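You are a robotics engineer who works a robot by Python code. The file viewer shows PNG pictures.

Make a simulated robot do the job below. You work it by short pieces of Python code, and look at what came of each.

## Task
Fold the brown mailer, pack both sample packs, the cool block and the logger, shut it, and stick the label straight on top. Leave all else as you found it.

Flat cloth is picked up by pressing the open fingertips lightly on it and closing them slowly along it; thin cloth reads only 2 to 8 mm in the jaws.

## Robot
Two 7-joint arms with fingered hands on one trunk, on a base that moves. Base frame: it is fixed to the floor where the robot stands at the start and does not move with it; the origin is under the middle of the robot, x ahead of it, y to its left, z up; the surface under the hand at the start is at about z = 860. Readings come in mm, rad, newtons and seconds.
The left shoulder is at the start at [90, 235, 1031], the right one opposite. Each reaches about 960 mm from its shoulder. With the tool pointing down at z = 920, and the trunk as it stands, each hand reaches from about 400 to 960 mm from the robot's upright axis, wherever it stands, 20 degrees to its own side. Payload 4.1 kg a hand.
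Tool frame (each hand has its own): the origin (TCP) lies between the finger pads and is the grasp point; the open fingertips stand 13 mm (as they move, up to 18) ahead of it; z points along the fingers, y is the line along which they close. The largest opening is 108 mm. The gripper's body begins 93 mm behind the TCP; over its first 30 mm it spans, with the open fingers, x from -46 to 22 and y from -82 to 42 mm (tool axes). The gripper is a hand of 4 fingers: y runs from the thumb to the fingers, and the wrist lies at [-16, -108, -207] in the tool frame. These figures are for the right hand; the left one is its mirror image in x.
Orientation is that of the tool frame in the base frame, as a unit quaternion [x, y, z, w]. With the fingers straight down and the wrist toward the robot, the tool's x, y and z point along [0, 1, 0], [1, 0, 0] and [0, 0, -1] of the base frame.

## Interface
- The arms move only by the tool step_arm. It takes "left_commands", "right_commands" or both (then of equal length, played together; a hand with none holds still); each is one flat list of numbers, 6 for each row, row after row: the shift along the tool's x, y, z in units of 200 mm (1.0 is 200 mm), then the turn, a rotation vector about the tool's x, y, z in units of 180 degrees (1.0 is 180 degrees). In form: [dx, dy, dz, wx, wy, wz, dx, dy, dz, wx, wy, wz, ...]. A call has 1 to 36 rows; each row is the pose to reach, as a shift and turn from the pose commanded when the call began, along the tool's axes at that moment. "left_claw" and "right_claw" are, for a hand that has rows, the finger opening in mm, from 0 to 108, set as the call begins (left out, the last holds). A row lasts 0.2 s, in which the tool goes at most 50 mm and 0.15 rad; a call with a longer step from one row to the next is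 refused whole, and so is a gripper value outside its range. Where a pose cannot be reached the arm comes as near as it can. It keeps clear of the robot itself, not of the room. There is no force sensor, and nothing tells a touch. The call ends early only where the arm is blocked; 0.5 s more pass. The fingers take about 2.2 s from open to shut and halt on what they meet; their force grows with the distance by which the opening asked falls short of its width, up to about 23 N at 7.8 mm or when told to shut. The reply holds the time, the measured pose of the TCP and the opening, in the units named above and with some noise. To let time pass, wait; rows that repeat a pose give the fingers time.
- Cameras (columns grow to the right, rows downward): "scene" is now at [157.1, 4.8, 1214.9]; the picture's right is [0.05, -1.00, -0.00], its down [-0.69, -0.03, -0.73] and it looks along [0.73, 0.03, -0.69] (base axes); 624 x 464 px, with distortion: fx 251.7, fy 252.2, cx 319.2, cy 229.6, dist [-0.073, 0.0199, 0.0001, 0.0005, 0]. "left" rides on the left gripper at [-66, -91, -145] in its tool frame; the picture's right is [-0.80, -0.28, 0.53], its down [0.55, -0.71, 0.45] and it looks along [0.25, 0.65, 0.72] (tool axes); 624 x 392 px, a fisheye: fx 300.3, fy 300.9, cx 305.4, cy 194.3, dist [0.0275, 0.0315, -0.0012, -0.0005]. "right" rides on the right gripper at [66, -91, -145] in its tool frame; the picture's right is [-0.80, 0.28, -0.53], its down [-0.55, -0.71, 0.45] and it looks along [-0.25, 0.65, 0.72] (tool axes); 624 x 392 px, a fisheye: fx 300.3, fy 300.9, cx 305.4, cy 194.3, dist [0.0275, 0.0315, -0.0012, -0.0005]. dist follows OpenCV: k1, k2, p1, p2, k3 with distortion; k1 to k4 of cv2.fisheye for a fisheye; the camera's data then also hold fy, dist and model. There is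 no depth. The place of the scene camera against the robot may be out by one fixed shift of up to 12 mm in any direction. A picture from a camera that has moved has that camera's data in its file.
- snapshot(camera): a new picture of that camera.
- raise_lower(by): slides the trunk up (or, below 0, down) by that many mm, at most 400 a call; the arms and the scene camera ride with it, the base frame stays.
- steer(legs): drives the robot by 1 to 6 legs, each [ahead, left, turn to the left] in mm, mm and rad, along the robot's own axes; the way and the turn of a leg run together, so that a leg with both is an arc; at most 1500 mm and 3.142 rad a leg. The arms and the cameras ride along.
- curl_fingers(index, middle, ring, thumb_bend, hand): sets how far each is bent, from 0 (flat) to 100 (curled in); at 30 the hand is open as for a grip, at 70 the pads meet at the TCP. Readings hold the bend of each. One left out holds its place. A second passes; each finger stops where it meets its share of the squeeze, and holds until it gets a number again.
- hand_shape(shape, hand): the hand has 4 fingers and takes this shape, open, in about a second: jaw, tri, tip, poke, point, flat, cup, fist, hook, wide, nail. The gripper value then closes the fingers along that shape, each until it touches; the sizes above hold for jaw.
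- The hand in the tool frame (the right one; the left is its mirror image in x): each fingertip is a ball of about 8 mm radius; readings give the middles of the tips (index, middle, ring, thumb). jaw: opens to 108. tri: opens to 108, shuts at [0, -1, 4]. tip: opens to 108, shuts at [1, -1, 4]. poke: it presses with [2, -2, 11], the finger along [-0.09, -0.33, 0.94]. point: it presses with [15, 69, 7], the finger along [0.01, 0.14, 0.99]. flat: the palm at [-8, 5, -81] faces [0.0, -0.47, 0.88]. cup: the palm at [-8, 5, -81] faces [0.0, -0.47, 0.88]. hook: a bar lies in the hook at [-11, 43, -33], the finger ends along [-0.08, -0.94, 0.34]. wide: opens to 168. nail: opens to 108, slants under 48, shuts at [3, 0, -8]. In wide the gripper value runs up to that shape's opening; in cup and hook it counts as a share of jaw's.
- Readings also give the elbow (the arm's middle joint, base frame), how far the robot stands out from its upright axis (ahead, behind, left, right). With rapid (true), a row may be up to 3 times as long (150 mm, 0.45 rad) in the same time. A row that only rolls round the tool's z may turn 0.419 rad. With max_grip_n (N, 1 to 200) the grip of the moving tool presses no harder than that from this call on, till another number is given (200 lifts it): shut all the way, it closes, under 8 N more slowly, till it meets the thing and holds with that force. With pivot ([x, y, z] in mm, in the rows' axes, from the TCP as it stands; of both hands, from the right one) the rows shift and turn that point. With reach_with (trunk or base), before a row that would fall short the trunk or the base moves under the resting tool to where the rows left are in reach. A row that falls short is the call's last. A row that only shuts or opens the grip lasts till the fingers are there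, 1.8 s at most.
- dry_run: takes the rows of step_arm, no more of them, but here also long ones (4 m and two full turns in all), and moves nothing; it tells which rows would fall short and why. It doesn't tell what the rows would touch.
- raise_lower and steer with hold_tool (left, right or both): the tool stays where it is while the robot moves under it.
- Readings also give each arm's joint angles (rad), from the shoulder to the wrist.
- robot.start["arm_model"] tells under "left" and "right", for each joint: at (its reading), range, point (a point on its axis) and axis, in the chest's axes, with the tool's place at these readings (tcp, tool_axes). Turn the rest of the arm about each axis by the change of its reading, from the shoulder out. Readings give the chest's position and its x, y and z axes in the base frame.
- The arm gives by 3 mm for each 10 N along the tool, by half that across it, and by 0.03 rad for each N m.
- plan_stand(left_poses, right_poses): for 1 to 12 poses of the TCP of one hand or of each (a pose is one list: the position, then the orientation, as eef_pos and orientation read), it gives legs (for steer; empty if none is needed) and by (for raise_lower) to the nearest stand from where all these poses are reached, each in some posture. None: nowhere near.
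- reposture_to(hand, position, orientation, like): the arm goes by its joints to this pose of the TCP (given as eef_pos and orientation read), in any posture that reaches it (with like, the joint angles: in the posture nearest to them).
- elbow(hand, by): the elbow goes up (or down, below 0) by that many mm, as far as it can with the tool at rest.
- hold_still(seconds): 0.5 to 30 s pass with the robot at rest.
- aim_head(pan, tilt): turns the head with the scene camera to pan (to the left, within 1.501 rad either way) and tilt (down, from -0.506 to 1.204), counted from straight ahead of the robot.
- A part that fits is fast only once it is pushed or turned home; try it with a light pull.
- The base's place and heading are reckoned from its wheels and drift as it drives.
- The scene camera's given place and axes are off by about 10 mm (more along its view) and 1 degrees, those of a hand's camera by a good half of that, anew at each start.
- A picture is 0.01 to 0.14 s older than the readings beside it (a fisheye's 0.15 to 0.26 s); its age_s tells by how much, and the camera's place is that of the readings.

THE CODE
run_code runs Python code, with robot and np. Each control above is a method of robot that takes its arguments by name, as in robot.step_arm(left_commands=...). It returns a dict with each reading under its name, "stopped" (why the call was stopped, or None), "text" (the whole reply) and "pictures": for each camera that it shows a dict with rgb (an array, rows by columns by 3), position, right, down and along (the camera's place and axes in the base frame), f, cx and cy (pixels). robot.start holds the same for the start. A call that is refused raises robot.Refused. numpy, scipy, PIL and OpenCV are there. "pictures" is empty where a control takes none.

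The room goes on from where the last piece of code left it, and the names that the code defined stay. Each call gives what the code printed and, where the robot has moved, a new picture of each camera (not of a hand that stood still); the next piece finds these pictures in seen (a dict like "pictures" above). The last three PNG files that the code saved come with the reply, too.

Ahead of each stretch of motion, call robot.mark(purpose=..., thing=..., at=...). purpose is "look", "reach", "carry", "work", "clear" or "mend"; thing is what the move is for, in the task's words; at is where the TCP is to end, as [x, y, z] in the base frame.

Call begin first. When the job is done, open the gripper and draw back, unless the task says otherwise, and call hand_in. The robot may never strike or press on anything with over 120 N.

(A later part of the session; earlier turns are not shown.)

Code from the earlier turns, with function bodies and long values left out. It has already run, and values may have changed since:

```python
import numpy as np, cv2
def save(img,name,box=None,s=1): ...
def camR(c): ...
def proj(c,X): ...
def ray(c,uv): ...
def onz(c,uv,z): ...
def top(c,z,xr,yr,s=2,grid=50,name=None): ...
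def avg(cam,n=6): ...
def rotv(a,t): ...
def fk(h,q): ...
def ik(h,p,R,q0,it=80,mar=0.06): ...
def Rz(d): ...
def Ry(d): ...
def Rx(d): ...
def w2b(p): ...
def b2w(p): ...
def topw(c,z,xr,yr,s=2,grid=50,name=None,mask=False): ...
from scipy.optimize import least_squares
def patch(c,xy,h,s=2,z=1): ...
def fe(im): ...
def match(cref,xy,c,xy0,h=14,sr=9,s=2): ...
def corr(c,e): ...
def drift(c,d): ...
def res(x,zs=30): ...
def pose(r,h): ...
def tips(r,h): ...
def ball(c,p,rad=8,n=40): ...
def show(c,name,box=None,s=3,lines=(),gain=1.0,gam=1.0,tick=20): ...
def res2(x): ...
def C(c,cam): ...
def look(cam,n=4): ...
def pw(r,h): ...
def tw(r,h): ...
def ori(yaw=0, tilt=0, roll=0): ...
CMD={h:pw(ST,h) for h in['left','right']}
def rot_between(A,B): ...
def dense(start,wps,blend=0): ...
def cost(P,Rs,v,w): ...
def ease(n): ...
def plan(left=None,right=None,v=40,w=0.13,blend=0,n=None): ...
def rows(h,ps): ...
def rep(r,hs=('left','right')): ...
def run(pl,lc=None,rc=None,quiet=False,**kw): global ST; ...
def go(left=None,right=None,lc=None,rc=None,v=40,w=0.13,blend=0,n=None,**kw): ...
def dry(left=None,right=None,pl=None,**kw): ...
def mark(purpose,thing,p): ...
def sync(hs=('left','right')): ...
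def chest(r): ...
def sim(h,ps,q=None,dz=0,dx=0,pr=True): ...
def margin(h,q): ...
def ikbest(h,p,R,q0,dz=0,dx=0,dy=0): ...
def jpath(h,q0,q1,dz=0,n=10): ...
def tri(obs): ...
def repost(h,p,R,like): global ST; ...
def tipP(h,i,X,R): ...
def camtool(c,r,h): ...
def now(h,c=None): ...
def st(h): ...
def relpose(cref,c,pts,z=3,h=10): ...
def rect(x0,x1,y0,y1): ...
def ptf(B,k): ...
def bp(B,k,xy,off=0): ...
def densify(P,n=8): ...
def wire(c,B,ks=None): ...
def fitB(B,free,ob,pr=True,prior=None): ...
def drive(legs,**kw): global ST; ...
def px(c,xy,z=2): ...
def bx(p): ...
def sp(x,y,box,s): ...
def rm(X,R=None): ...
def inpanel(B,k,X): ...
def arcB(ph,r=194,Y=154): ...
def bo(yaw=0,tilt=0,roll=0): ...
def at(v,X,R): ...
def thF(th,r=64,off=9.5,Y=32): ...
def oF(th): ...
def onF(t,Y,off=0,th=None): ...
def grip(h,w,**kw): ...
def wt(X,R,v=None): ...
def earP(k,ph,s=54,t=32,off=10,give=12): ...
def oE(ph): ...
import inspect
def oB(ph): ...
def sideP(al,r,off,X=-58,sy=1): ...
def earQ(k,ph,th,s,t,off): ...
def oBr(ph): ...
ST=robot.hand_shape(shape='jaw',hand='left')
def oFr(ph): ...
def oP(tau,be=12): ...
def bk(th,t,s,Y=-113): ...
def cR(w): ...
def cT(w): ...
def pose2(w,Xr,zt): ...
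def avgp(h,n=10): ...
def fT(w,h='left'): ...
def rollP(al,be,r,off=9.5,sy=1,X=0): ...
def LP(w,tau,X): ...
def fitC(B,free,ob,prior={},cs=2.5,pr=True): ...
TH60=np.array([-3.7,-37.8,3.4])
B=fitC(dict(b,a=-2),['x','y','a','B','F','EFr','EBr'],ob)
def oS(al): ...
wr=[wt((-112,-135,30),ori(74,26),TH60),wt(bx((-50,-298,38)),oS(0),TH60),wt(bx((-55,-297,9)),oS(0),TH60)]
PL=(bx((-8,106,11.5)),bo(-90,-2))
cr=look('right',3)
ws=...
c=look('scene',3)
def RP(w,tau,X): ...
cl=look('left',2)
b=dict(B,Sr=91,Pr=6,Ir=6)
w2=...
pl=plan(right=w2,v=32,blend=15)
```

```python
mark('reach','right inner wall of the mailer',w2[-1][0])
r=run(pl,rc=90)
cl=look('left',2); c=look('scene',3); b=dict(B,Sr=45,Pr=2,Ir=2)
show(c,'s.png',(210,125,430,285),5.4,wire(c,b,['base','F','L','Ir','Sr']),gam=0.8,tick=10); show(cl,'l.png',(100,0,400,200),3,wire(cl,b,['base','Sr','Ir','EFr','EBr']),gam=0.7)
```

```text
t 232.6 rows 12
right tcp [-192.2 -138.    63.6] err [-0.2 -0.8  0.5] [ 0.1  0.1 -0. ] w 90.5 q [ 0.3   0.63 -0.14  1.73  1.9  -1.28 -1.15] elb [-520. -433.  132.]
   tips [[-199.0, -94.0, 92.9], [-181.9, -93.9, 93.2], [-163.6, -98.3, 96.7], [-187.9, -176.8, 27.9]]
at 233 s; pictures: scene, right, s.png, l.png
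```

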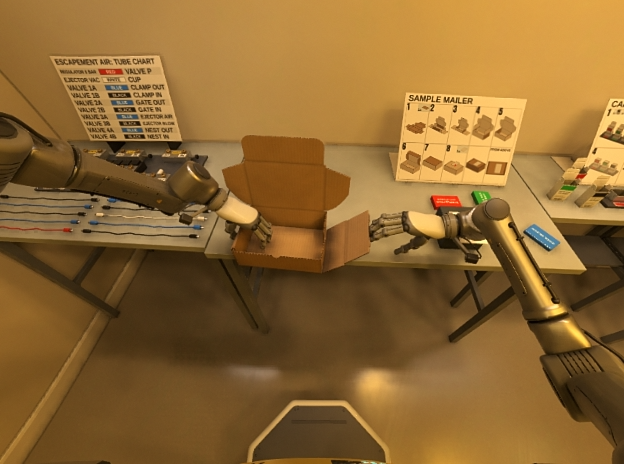

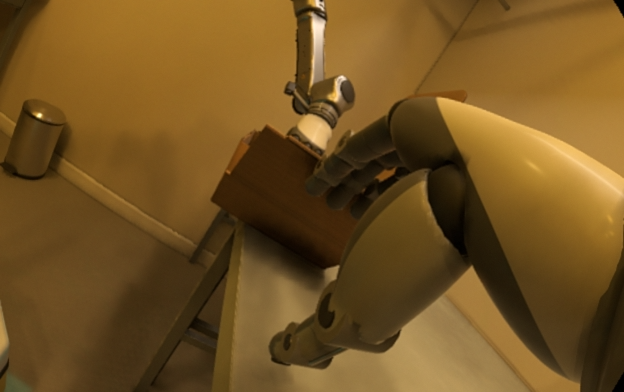

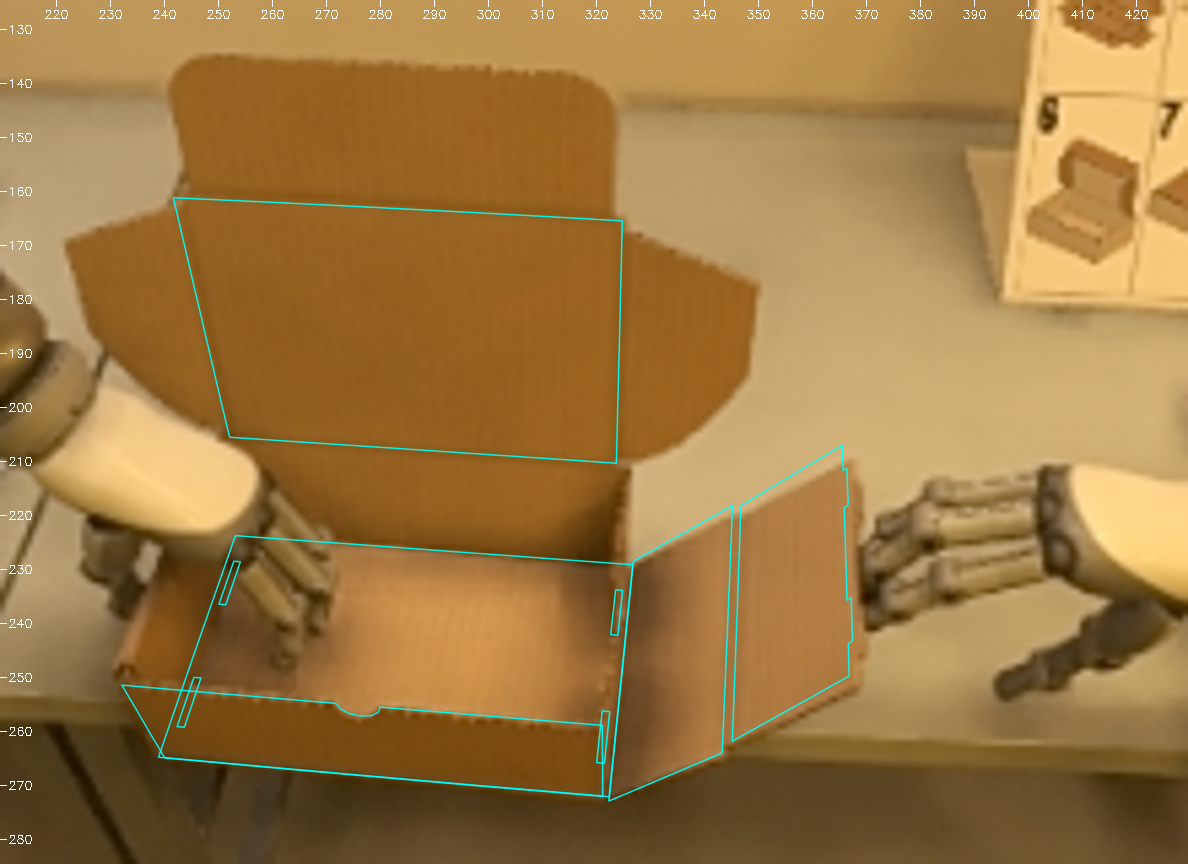

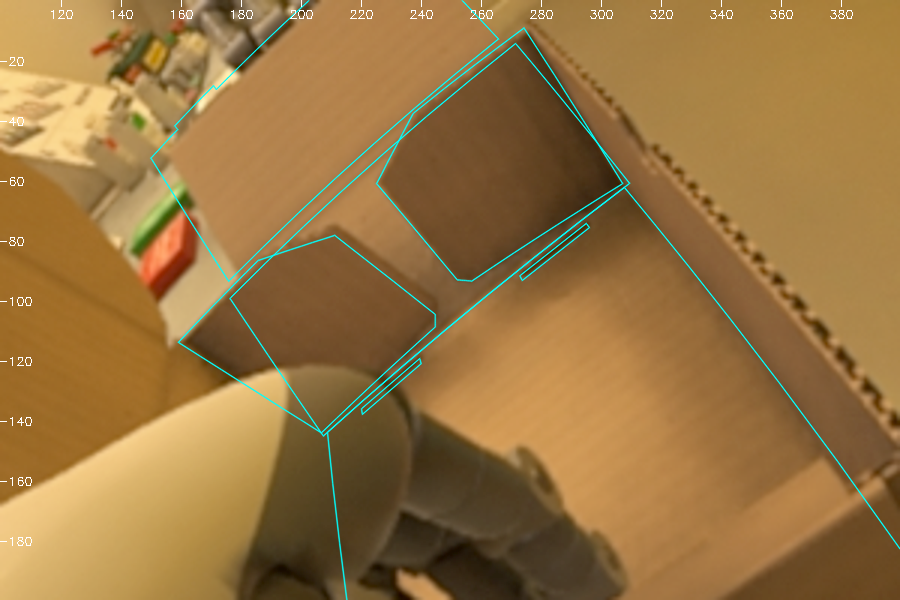

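```python
wA=[RP(90,39,rollP(al,3,63,np.interp(al,[44,70],[17,9.5]),-1,-4)) for al in range(43,92,6)]+[RP(90,np.interp(be,[0,20],[39,36]),rollP(91,be,np.interp(be,[0,20],[62,59]),9.5,-1,-4)) for be in (10,20)]
wB=[RP(np.interp(be,[20,100],[90,66]),np.interp(be,[20,100],[36,18]),rollP(91,be,np.interp(be,[20,70],[58,53]),9.5,-1,-4)) for be in range(30,101,10)]
mark('work','right inner wall of the mailer',wB[-1][0])
r=go(right=wA,v=22,quiet=True)
r=go(right=wB,rc=66,v=16)
cl=look('left',2); cr=look('right',2); c=look('scene',3); b=dict(B,Sr=91,Pr=75,Ir=25)
show(c,'s.png',(210,125,430,285),5.4,wire(c,b,['base','F','L','Ir','Sr']),gam=0.8,tick=10); show(cl,'l.png',(100,0,400,200),3,wire(cl,b,['base','Sr','Ir']),gam=0.6); show(cr,'r.png',(80,80,480,392),2.6,wire(cr,b,['F','Sr','Ir']),gam=0.6)
```

```text
t 236.7 rows 6
right tcp [-183.6   44.3   73.7] err [0.3 1.3 2.1] [ 0.3 -0.1 -0.1] w 66.0 q [ 0.58  0.47 -0.59  1.88  1.28 -1.16 -0.55] elb [-427. -348.  151.]
   tips [[-190.0, 85.5, 82.7], [-171.7, 83.9, 82.4], [-154.4, 82.8, 87.0], [-180.8, 6.5, 57.6]]
at 237 s; pictures: scene, right, s.png, l.png, r.png
```

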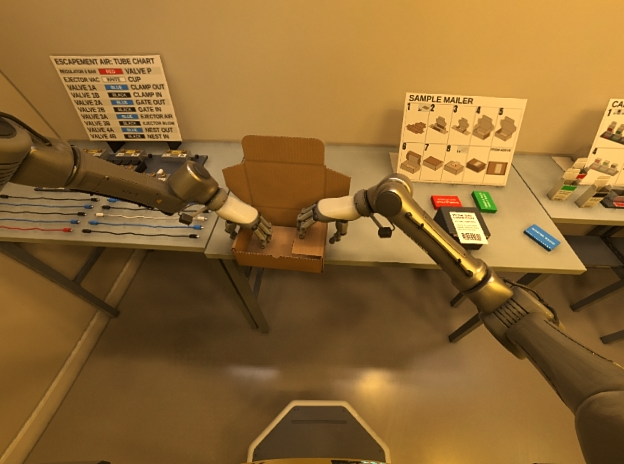

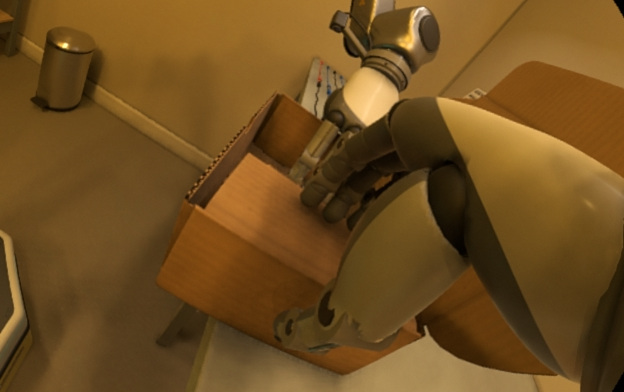

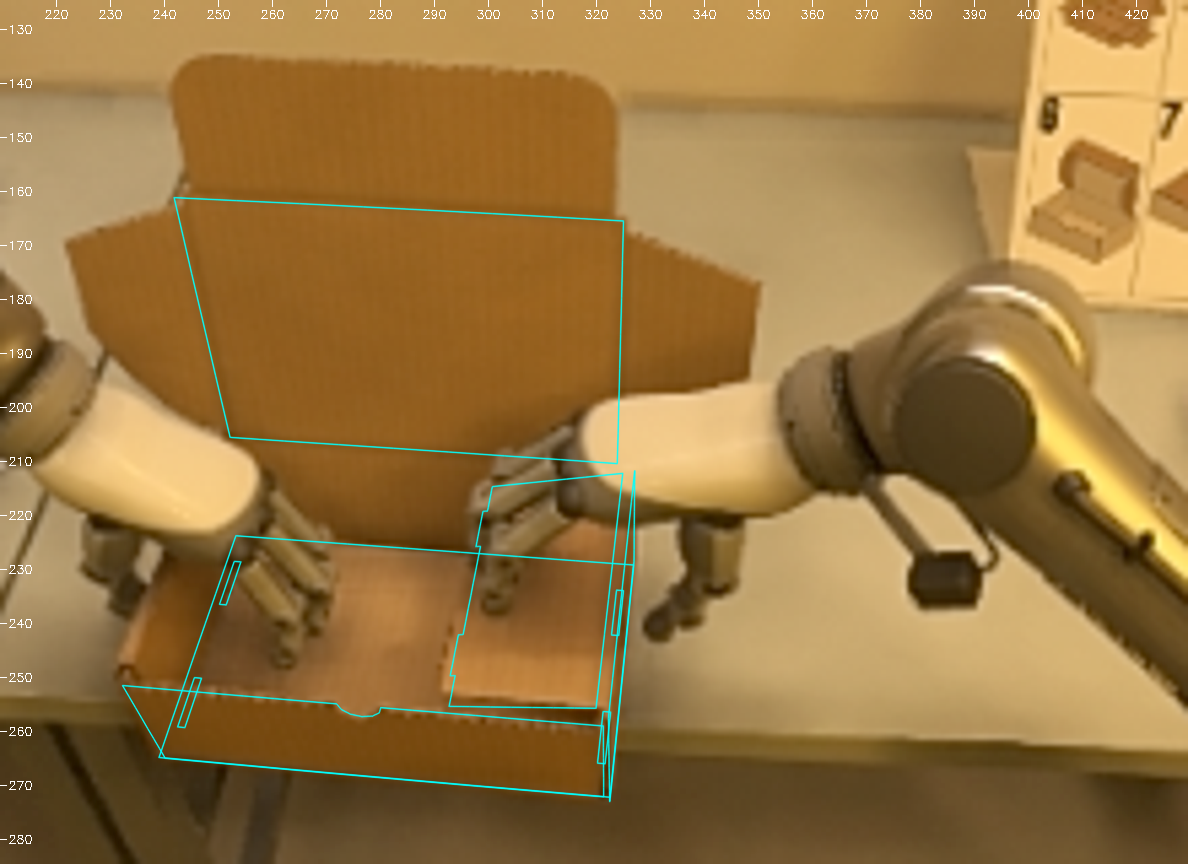

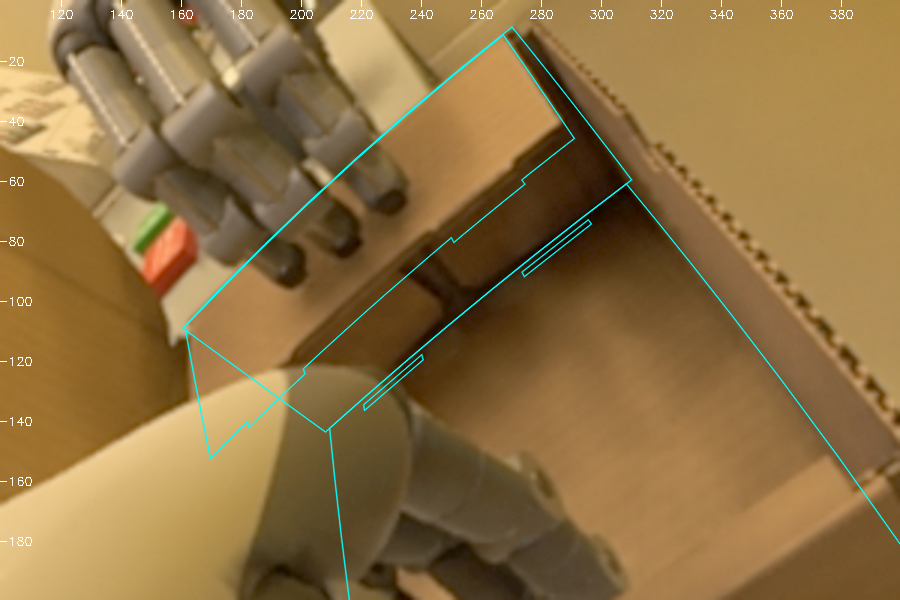

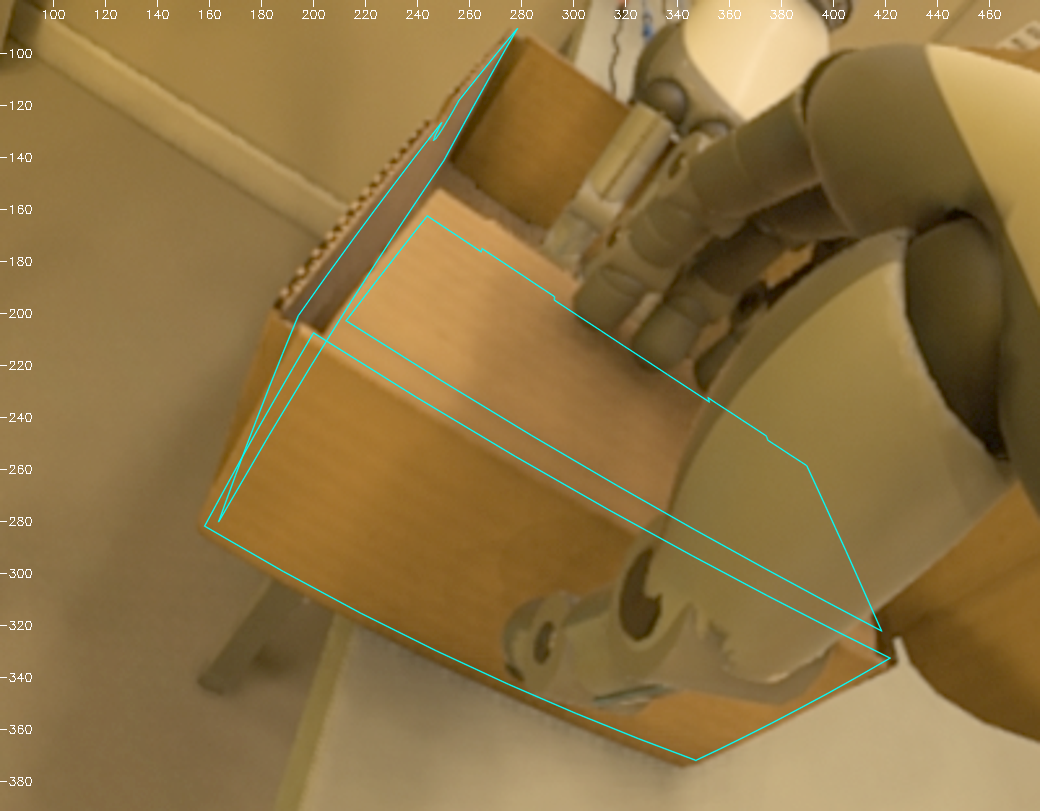

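```python
wC=[RP(np.interp(be,[100,155],[66,38]),np.interp(be,[100,155],[18,5]),rollP(90,be,54,9.5,-1,-4)) for be in np.linspace(108,155,6)]
P=(bx((-12,-113.5,23)),bo(90,-1))
r=go(right=wC,rc=38,n=4,quiet=True)
pl=plan(right=[P],n=4); pl['right']+=[pl['right'][-1]]*4
r=run(pl,rc=0,max_grip_n=200)
print(ST['right_fingertips'],ST['right_bend'])
cl=look('left',4); cr=look('right',2); c=look('scene',3); b=dict(B,Sr=90,Pr=90,Ir=90)
show(c,'s.png',(210,125,430,285),5.4,wire(c,b,['base','F','L','Ir','Sr']),gam=0.8,tick=10); show(cl,'l.png',(160,0,340,150),6,gam=0.55); show(cr,'r.png',(80,80,480,392),2.6,wire(cr,b,['F','Sr','Ir']),gam=0.6)
```

```text
t 240.2 rows 8
right tcp [-182.2   25.4   21.9] err [ 0.4 -2.1 -1.1] [0.3 0.3 0.2] w 23.6 q [ 0.68  0.46 -0.76  1.8   1.1  -1.3  -0.42] elb [-399. -333.  169.]
   tips [[-189.8, 46.6, 18.0], [-172.7, 45.5, 19.6], [-153.7, 46.2, 22.8], [-185.1, 21.5, 20.7]]
[[8.5, 20.9, 3.7], [-8.6, 20.5, 2.0], [-27.6, 21.9, -1.3], [2.8, -4.1, 1.3]] [62.0, 61.0, 60.0, 75.0]
at 241 s; pictures: scene, right, s.png, l.png, r.png
```

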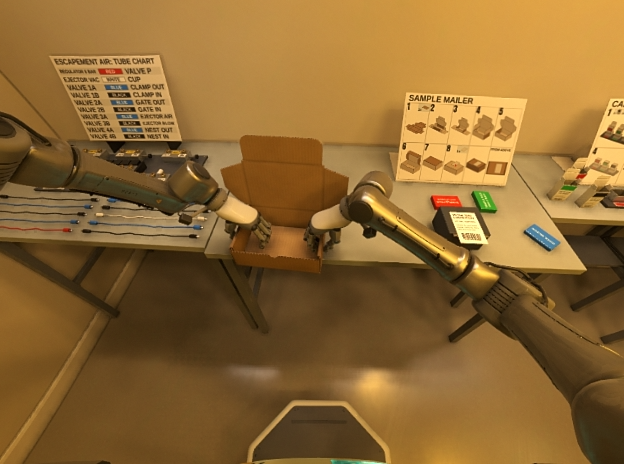

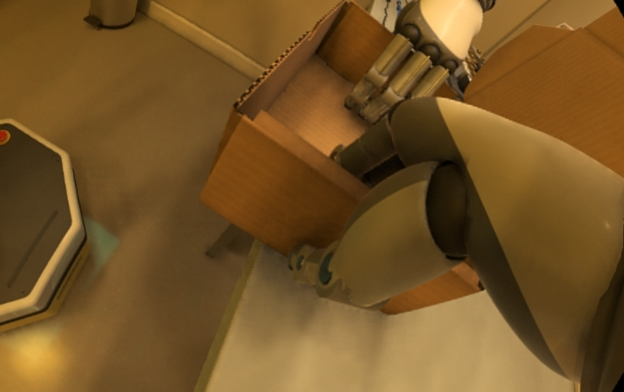

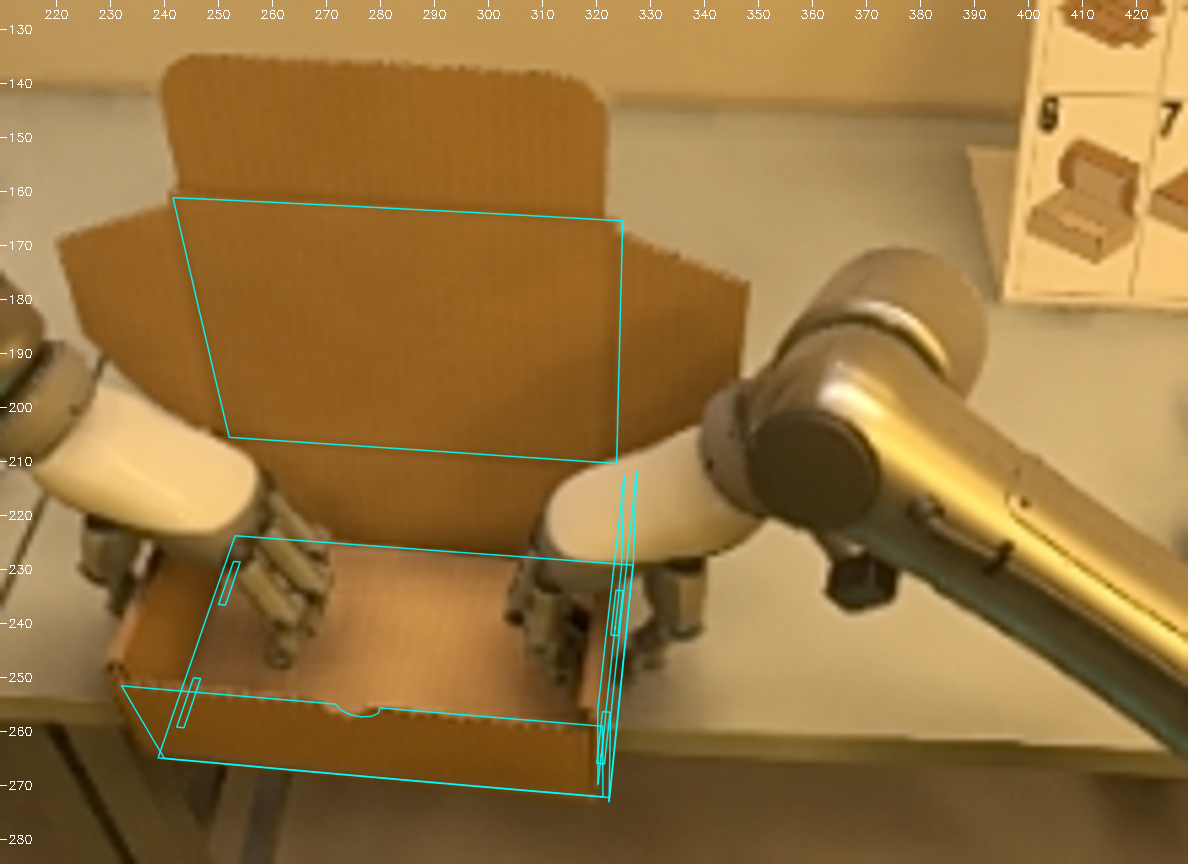

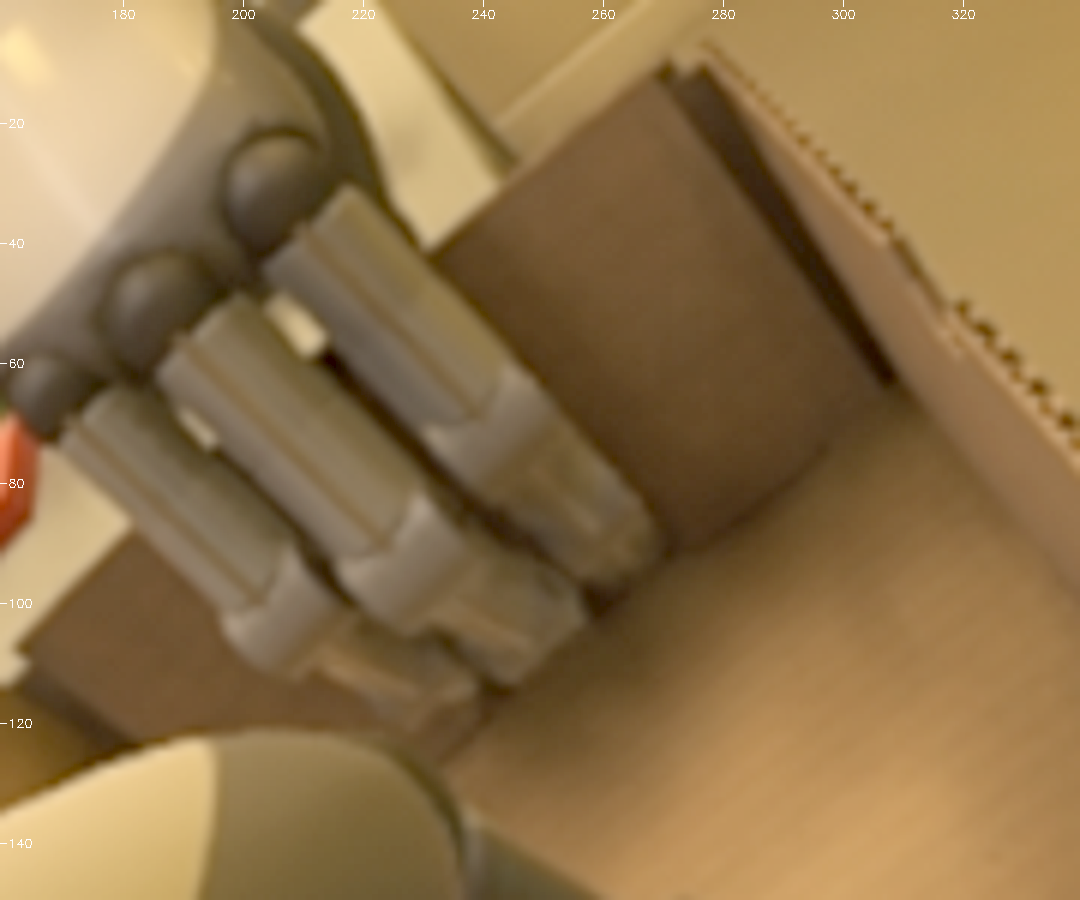

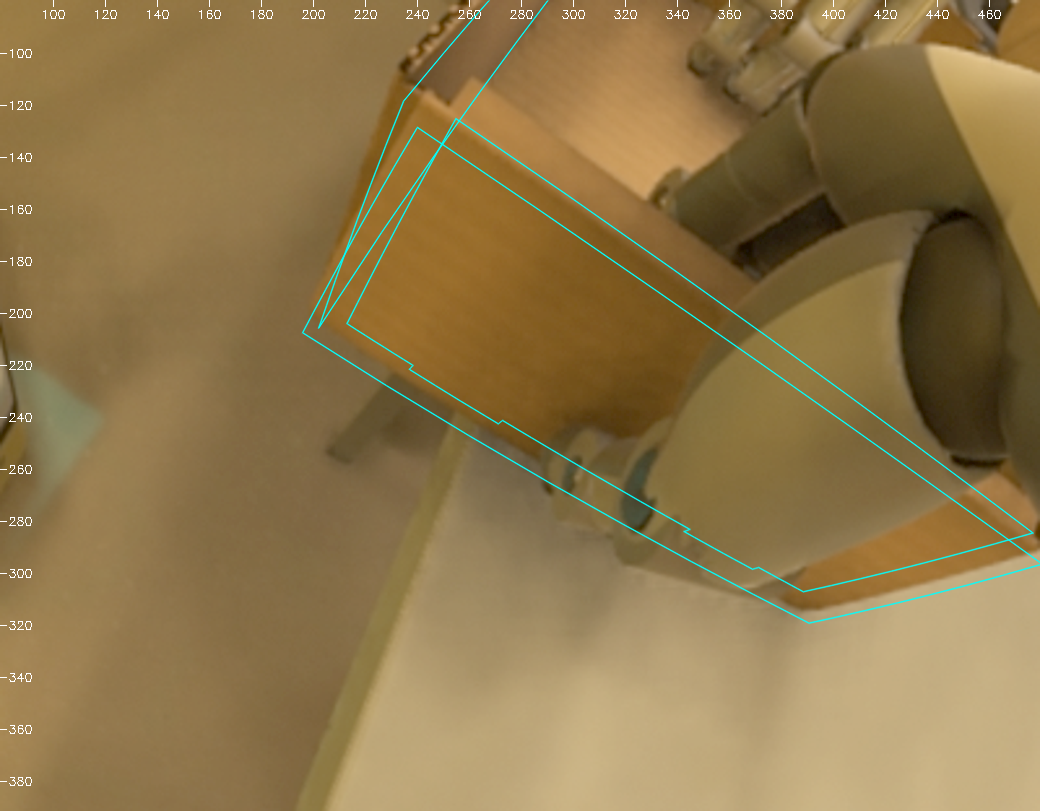

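```python
pv=np.array([0,8,3.]); p0,R0=CMD['right']; pc=p0+R0@pv
R1=bo(90,7); P1=(pc-R1@pv+[0,1,0],R1)
pl=plan(right=[P1],n=3); pl['right']+=[pl['right'][-1]]*1
r=run(pl,rc=0); print(ST['right_fingertips'],ST['right_bend'])
cl0=look('left',3)
R2=bo(90,-3); P2=(pc-R2@pv+[0,1,-1.5],R2)
r=go(right=[P2],n=3); print(ST['right_fingertips'],ST['right_bend'])
cl=look('left',4); c=look('scene',3)
show(cl0,'l0.png',(160,0,340,150),5,gam=0.55); show(cl,'l.png',(160,0,340,150),5,gam=0.55); show(c,'s.png',(210,125,430,285),5.4,wire(c,b,['base','F','L','Ir','Sr']),gam=0.8,tick=10)
```

```text
t 242.0 rows 4
right tcp [-181.5   27.2   22.2] err [ 1.  -1.1  0.3] [ 0.1 -0.1 -0.1] w 13.8 q [ 0.62  0.48 -0.7   1.81  1.17 -1.21 -0.51] elb [-415. -341.  156.]
   tips [[-189.3, 45.1, 21.9], [-172.0, 44.4, 21.5], [-153.7, 43.5, 25.7], [-183.6, 24.6, 21.1]]
[[8.6, 17.4, 2.5], [-8.7, 17.4, 2.9], [-27.1, 17.9, -1.2], [1.9, -2.8, 0.8]] [64.0, 63.0, 63.0, 73.0]
t 243.1 rows 3
right tcp [-182.    28.7   24.2] err [ 0.6 -0.   2.4] [0.4 0.2 0. ] w 13.7 q [ 0.69  0.45 -0.77  1.8   1.08 -1.34 -0.4 ] elb [-397. -323.  167.]
   tips [[-189.8, 46.3, 20.9], [-172.5, 45.4, 20.2], [-154.5, 44.8, 23.7], [-184.0, 25.7, 22.2]]
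[[8.6, 17.4, 2.5], [-8.7, 17.3, 3.2], [-26.7, 17.3, -0.4], [1.9, -3.0, 2.1]] [64.0, 64.0, 64.0, 73.0]
at 243 s; pictures: scene, right, l0.png, l.png, s.png
```

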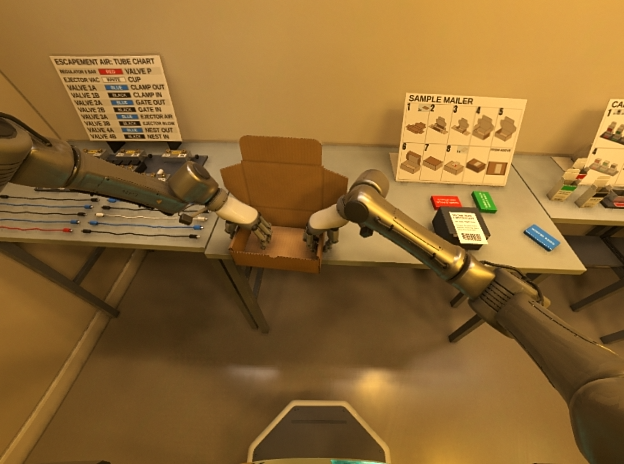

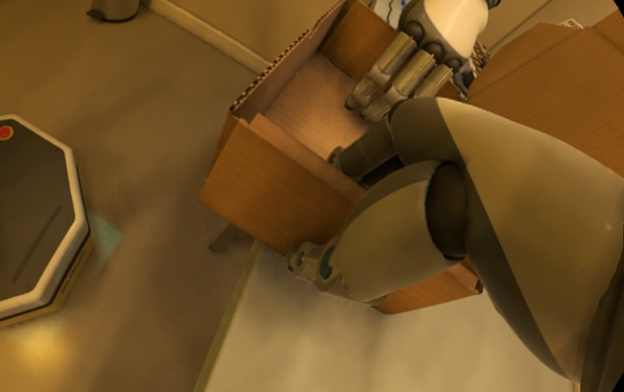

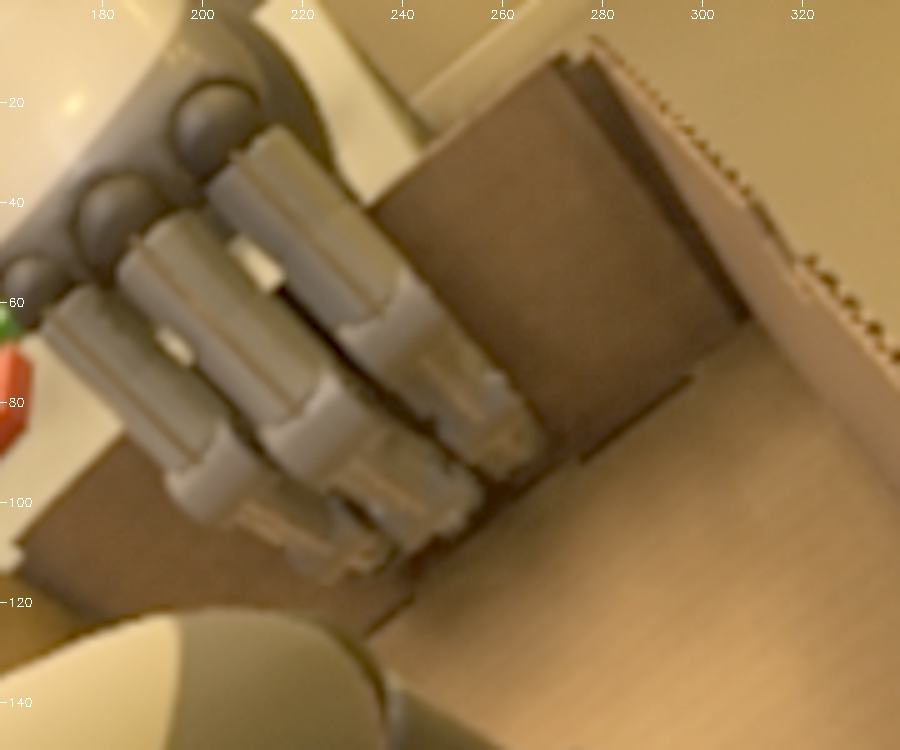

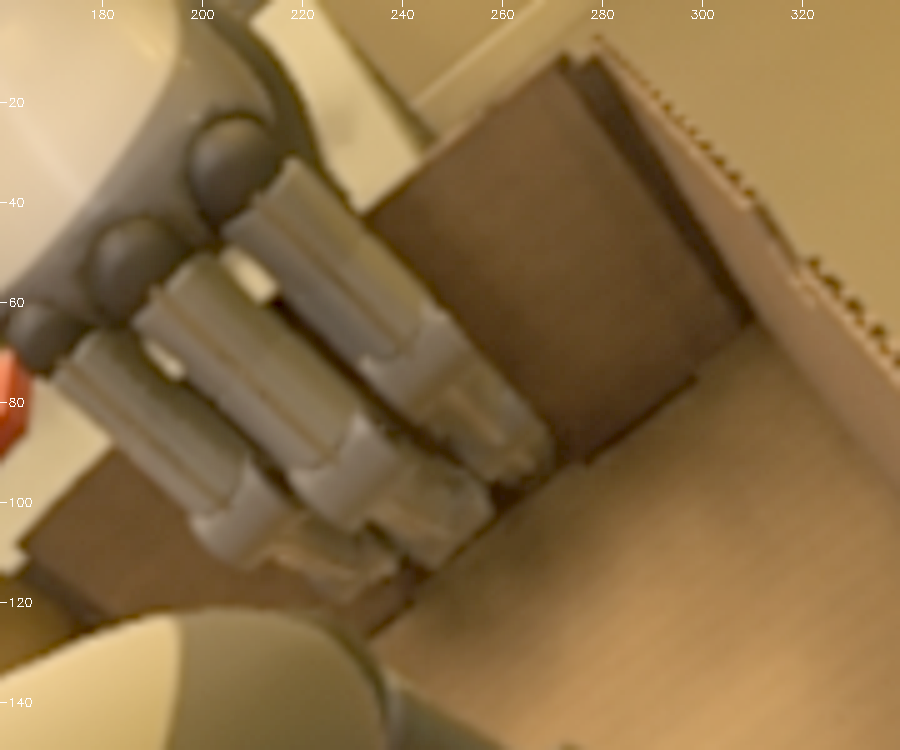

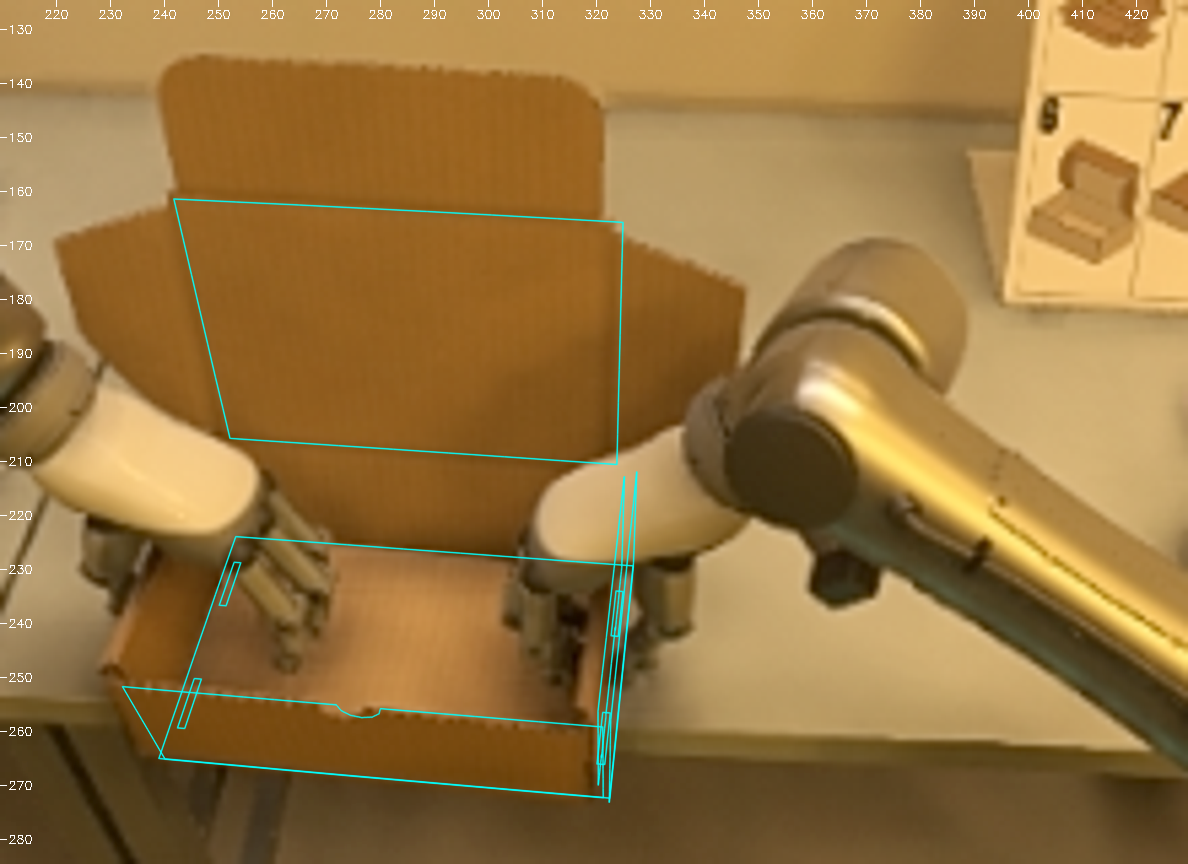

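```python
c=look('scene',10)
show(c,'s.png',(420,180,580,260),8,gam=0.8,tick=10)
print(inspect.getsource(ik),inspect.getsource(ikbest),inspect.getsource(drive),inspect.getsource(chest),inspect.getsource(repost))
print(chest(ST))
```

```text
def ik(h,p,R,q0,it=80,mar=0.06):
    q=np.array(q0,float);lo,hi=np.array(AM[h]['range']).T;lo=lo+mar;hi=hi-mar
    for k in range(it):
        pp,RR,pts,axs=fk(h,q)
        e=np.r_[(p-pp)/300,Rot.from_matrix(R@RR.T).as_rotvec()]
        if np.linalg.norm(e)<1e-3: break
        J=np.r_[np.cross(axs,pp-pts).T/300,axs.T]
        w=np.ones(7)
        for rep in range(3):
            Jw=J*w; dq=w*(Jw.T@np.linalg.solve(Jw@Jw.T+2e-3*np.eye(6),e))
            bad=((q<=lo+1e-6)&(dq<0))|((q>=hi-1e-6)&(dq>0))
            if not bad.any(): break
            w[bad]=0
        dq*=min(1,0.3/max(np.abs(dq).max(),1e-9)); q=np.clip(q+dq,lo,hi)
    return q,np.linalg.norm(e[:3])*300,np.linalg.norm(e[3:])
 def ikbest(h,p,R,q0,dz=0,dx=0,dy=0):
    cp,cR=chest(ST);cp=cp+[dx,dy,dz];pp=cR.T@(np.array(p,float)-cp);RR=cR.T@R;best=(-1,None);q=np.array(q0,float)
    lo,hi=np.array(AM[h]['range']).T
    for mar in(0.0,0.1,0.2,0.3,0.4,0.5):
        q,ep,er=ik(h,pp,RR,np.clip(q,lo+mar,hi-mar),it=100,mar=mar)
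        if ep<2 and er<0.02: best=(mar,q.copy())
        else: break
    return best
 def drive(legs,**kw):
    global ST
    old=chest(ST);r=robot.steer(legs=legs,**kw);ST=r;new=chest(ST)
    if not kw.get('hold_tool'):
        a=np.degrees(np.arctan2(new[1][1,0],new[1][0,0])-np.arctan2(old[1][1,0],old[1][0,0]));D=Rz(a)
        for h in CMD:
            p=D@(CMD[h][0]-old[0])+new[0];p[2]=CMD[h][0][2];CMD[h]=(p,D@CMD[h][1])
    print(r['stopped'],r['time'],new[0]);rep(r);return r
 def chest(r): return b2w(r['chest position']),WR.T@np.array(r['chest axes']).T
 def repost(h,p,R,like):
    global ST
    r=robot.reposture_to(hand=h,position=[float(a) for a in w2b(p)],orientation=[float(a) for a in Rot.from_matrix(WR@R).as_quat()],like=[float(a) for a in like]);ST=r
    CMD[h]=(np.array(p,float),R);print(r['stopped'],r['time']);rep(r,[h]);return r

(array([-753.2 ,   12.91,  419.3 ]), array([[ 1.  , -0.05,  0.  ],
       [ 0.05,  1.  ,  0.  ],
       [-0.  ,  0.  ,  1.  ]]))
at 243 s; pictures: s.png
```

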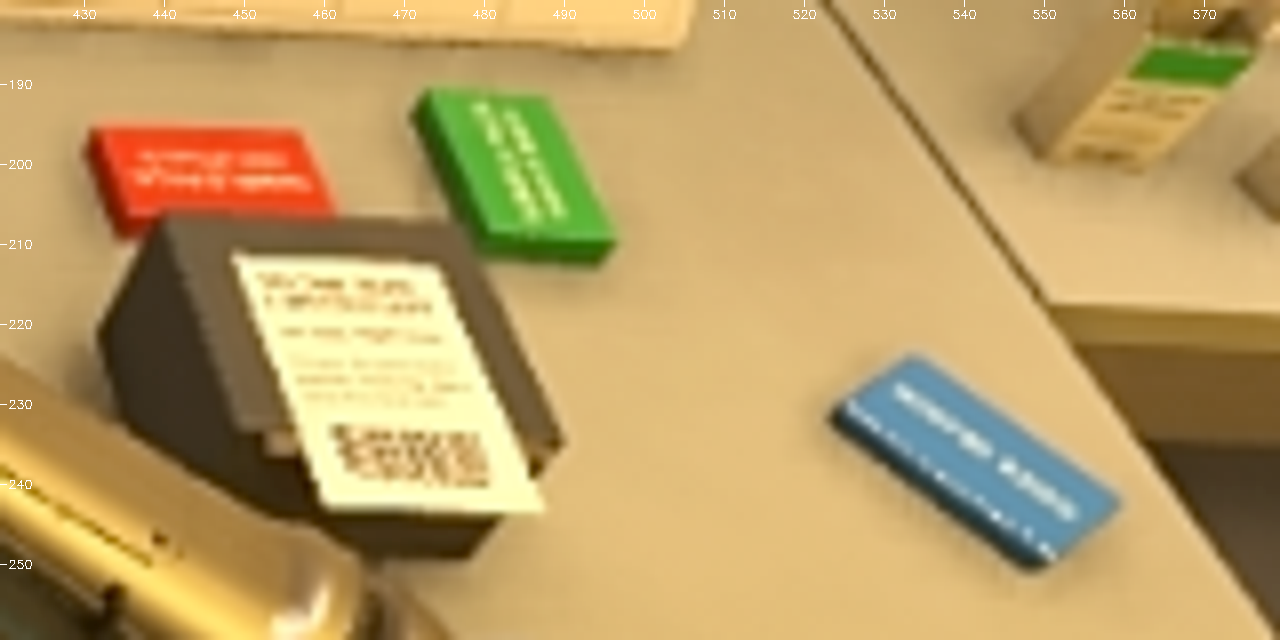

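```python
def cub(c,top,bot,h0=20,name=''):
    # top: 4 top-face corner pixels in order; bot: {index: pixel of the corner below}
    def cor(v):
        x,y,a,l,w,h=v; return np.array([[x,y,0]+Rz(a)@np.array([sx*l/2,sy*w/2,0])+[0,0,h] for sx,sy in((1,1),(1,-1),(-1,-1),(-1,1))])
    P=np.array([b2w(onz(c,uv,860+h0))[0] for uv in top if uv is not None])
    d=P[0]-P[-1]; v0=[*P.mean(0)[:2],np.degrees(np.arctan2(d[1],d[0])),np.linalg.norm(d),np.linalg.norm(P[0]-P[1]),h0]
    def f(v):
        C_=cor(v); r=[proj(c,w2b(C_[i]))[0]-uv for i,uv in enumerate(top) if uv is not None]+[proj(c,w2b(C_[i]*[1,1,0]))[0]-uv for i,uv in bot.items()]
        return np.concatenate(r)
    s=least_squares(f,v0); print(name,'x,y,a,l,w,h',s.x.round(1),'res',s.fun.round(1)); return s.x
GRN=cub(c,[(473,190.5),(488,191),(496.5,209.7),(480.3,209.3)],{0:(470.8,193.8),2:(494.3,212.8),3:(478.5,212.3)},20,'green')
RED=cub(c,[(431.5,195.3),(457,195.7),(461.3,206.7),(435.5,206.3)],{0:(430,198.5),3:(434.2,209.5)},20,'red')
COO=cub(c,[(524.8,229.3),(533.5,223.7),(559.8,242.2),(551,249)],{0:(523,231.8),3:(548.3,251.3)},15,'cool')
DSP=cub(c,[(439.8,206.3),(477,207),(490,234.3),(449.7,233.3)],{0:(431.5,222),2:(478,249.3)},75,'disp')
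for uv in [(448.5,211.3),(474.3,212.3),(487.5,243.5),(460,243)]: print(b2w(onz(c,uv,860+DSP[5]+2)).round(1))
```

```text
green x,y,a,l,w,h [  56.2 -526.7   -3.    93.    54.7   15.9] res [-0.3 -0.2 -0.3  0.6  0.2  0.3  0.4 -0.6 -0.  -0.2 -0.   0.4 -0.  -0.3]
red x,y,a,l,w,h [  42.3 -387.6    1.3   53.7   89.9   15.7] res [-0.  -0.1 -0.4  0.2  0.4  0.1  0.1 -0.2  0.   0.  -0.2 -0.1]
cool x,y,a,l,w,h [ -94.1 -659.9   32.1   87.7   50.5   11.6] res [ 0.1  0.2  0.1 -0.  -0.   0.1  0.  -0.1 -0.3 -0.   0.1 -0.2]
disp x,y,a,l,w,h [ -95.9 -379.8    0.8  105.5  116.1   72.4] res [-0.2 -0.2 -0.3  0.4  0.3 -0.   0.1 -0.2  0.1 -0.  -0.   0.1]
[[ -66.4 -341.4   74.4]]
[[ -66.  -420.3   74.4]]
[[-182.4 -416.5   74.4]]
[[-184.3 -339.9   74.4]]
at 243 s; pictures: none, as the robot has not moved
```

```python
qr=np.array(ST['right_joint angles']); ql=np.array(ST['left_joint angles']); qr0=np.array([0.3,0.3,-0.6,2.0,-0.2,-1.1,0.6])
def mg(h,p,R,seeds,**k): return max(ikbest(h,p,R,s,**k)[0] for s in seeds)
for dx,dy,dz in [(60,-200,0),(120,-200,0),(120,-200,-80),(120,-260,-80),(60,-260,-80),(120,-320,-80),(160,-260,-80),(160,-200,-120)]:
    k=dict(dx=dx,dy=dy,dz=dz); o=[]
    for nm,h,p,R in [('red','right',(42,-388,13),ori(0,0)),('grn','right',(56,-527,13),ori(87,0)),('cool-58','right',(-94,-660,12),ori(-58,0)),('cool122','right',(-94,-660,12),ori(122,0)),('boxR','right',(-90,-80,14),ori(90,0)),('boxR0','right',(-90,-120,30),ori(0,0)),('log','left',(175,307,12),ori(-90,0)),('logT','left',(175,307,12),ori(-90,0,20)),('boxL','left',(-90,-80,30),ori(-90,0)),('lab','right',(-170,-378,76),ori(0,70)),('labP','right',(-150,-120,85),ori(0,70)),('wingR','right',(-20,-272,185),ori(0,0,75)),('wingR2','right',(-65,-223,185),ori(-65,0,75)),('wingL2','left',(-65,-17,185),ori(65,0,-75))]:
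        o.append(f"{nm}:{mg(h,p,R,[qr,qr0] if h=='right' else [ql,qr0*[1,1,1,1,1,1,1]],**k)}")
    print(dx,dy,dz,' '.join(o))
```

```text
60 -200 0 red:0.5 grn:0.4 cool-58:0.4 cool122:0.5 boxR:0.5 boxR0:0.3 log:-1 logT:-1 boxL:0.5 lab:0.3 labP:0.5 wingR:0.5 wingR2:0.5 wingL2:0.5
120 -200 0 red:0.5 grn:0.5 cool-58:0.4 cool122:0.5 boxR:0.5 boxR0:0.3 log:-1 logT:-1 boxL:0.5 lab:0.3 labP:0.5 wingR:0.4 wingR2:0.4 wingL2:0.3
120 -200 -80 red:0.5 grn:0.5 cool-58:0.3 cool122:0.5 boxR:0.5 boxR0:0.1 log:-1 logT:-1 boxL:0.5 lab:0.2 labP:0.5 wingR:0.3 wingR2:0.3 wingL2:0.2
120 -260 -80 red:0.5 grn:0.5 cool-58:0.2 cool122:0.5 boxR:0.5 boxR0:0.1 log:-1 logT:-1 boxL:0.5 lab:0.4 labP:0.4 wingR:0.3 wingR2:0.3 wingL2:0.1
60 -260 -80 red:0.5 grn:0.5 cool-58:0.3 cool122:0.5 boxR:0.5 boxR0:0.2 log:-1 logT:-1 boxL:0.5 lab:0.0 labP:0.5 wingR:0.5 wingR2:0.4 wingL2:0.3
120 -320 -80 red:0.5 grn:0.5 cool-58:0.2 cool122:0.5 boxR:0.5 boxR0:0.1 log:-1 logT:-1 boxL:0.5 lab:0.4 labP:0.3 wingR:0.3 wingR2:0.3 wingL2:0.1
160 -260 -80 red:0.4 grn:0.5 cool-58:0.2 cool122:0.5 boxR:0.5 boxR0:0.1 log:-1 logT:-1 boxL:0.5 lab:0.3 labP:0.4 wingR:0.2 wingR2:0.3 wingL2:0.0
160 -200 -120 red:0.4 grn:0.5 cool-58:0.2 cool122:0.5 boxR:0.5 boxR0:0.0 log:-1 logT:-1 boxL:0.5 lab:0.1 labP:0.5 wingR:0.1 wingR2:0.2 wingL2:0.0
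at 243 s; pictures: none, as the robot has not moved
```

```python
for dx,dy,dz in [(60,-100,0),(100,-100,0),(100,-140,0),(100,-140,-60),(130,-140,0),(100,-180,0),(130,-180,-40)]:
    k=dict(dx=dx,dy=dy,dz=dz); o=[]; Yb=-70
    for nm,h,p,R in [('red','right',(42,-388,13),ori(0,0)),('grn','right',(56,-527,13),ori(87,0)),('cool-58','right',(-94,-660,12),ori(-58,0)),('cool122','right',(-94,-660,12),ori(122,0)),('boxR','right',(-90,Yb+35,14),ori(90,0)),('boxR0','right',(-90,Yb,30),ori(0,0)),('log0','left',(175,307,12),ori(0,0)),('log0t','left',(175,307,12),ori(0,10)),('log90','left',(175,307,12),ori(-90,0)),('boxL0','left',(-90,Yb+35,30),ori(0,0)),('lab','right',(-170,-378,76),ori(0,70)),('labP','right',(-150,Yb,85),ori(0,70)),('wingR','right',(-20,Yb-152,185),ori(0,0,75)),('wingR2','right',(-65,Yb-103,185),ori(-65,0,75)),('wingL','left',(-20,Yb+152,185),ori(0,0,-75)),('wingL2','left',(-65,Yb+103,185),ori(65,0,-75))]:
        o.append(f"{nm}:{mg(h,p,R,[qr,qr0] if h=='right' else [ql,qr0],**k)}")
    print(dx,dy,dz,' '.join(o))
s=robot.snapshot(camera='scene'); cc=look('scene',3); topw(cc,-860+330,(-700,-100),(-700,500),1,50,'t.png')
```

```text
60 -100 0 red:0.5 grn:-1 cool-58:0.5 cool122:-1 boxR:0.5 boxR0:0.4 log0:-1 log0t:0.5 log90:-1 boxL0:0.5 lab:0.4 labP:0.5 wingR:0.5 wingR2:0.5 wingL:0.5 wingL2:0.5
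100 -100 0 red:0.5 grn:0.4 cool-58:0.5 cool122:0.4 boxR:0.5 boxR0:0.3 log0:0.5 log0t:0.5 log90:-1 boxL0:0.4 lab:0.4 labP:0.5 wingR:0.5 wingR2:0.4 wingL:0.5 wingL2:0.4
100 -140 0 red:0.5 grn:0.5 cool-58:0.5 cool122:0.5 boxR:0.5 boxR0:0.3 log0:0.5 log0t:0.5 log90:-1 boxL0:0.4 lab:0.4 labP:0.5 wingR:0.5 wingR2:0.5 wingL:0.5 wingL2:0.4
100 -140 -60 red:0.5 grn:0.5 cool-58:0.5 cool122:0.4 boxR:0.5 boxR0:0.2 log0:0.5 log0t:0.5 log90:-1 boxL0:0.3 lab:0.3 labP:0.5 wingR:0.4 wingR2:0.4 wingL:0.5 wingL2:0.3
130 -140 0 red:0.5 grn:0.5 cool-58:0.5 cool122:0.5 boxR:0.5 boxR0:0.3 log0:0.5 log0t:0.5 log90:-1 boxL0:0.3 lab:0.3 labP:0.5 wingR:0.4 wingR2:0.4 wingL:0.5 wingL2:0.3
100 -180 0 red:0.5 grn:0.5 cool-58:0.4 cool122:0.5 boxR:0.5 boxR0:0.3 log0:0.5 log0t:0.5 log90:-1 boxL0:0.4 lab:0.3 labP:0.5 wingR:0.5 wingR2:0.5 wingL:0.5 wingL2:0.3
130 -180 -40 red:0.5 grn:0.5 cool-58:0.4 cool122:0.5 boxR:0.5 boxR0:0.2 log0:0.5 log0t:0.5 log90:-1 boxL0:0.3 lab:0.2 labP:0.5 wingR:0.3 wingR2:0.4 wingL:0.5 wingL2:0.2
at 243 s; pictures: t.png
```

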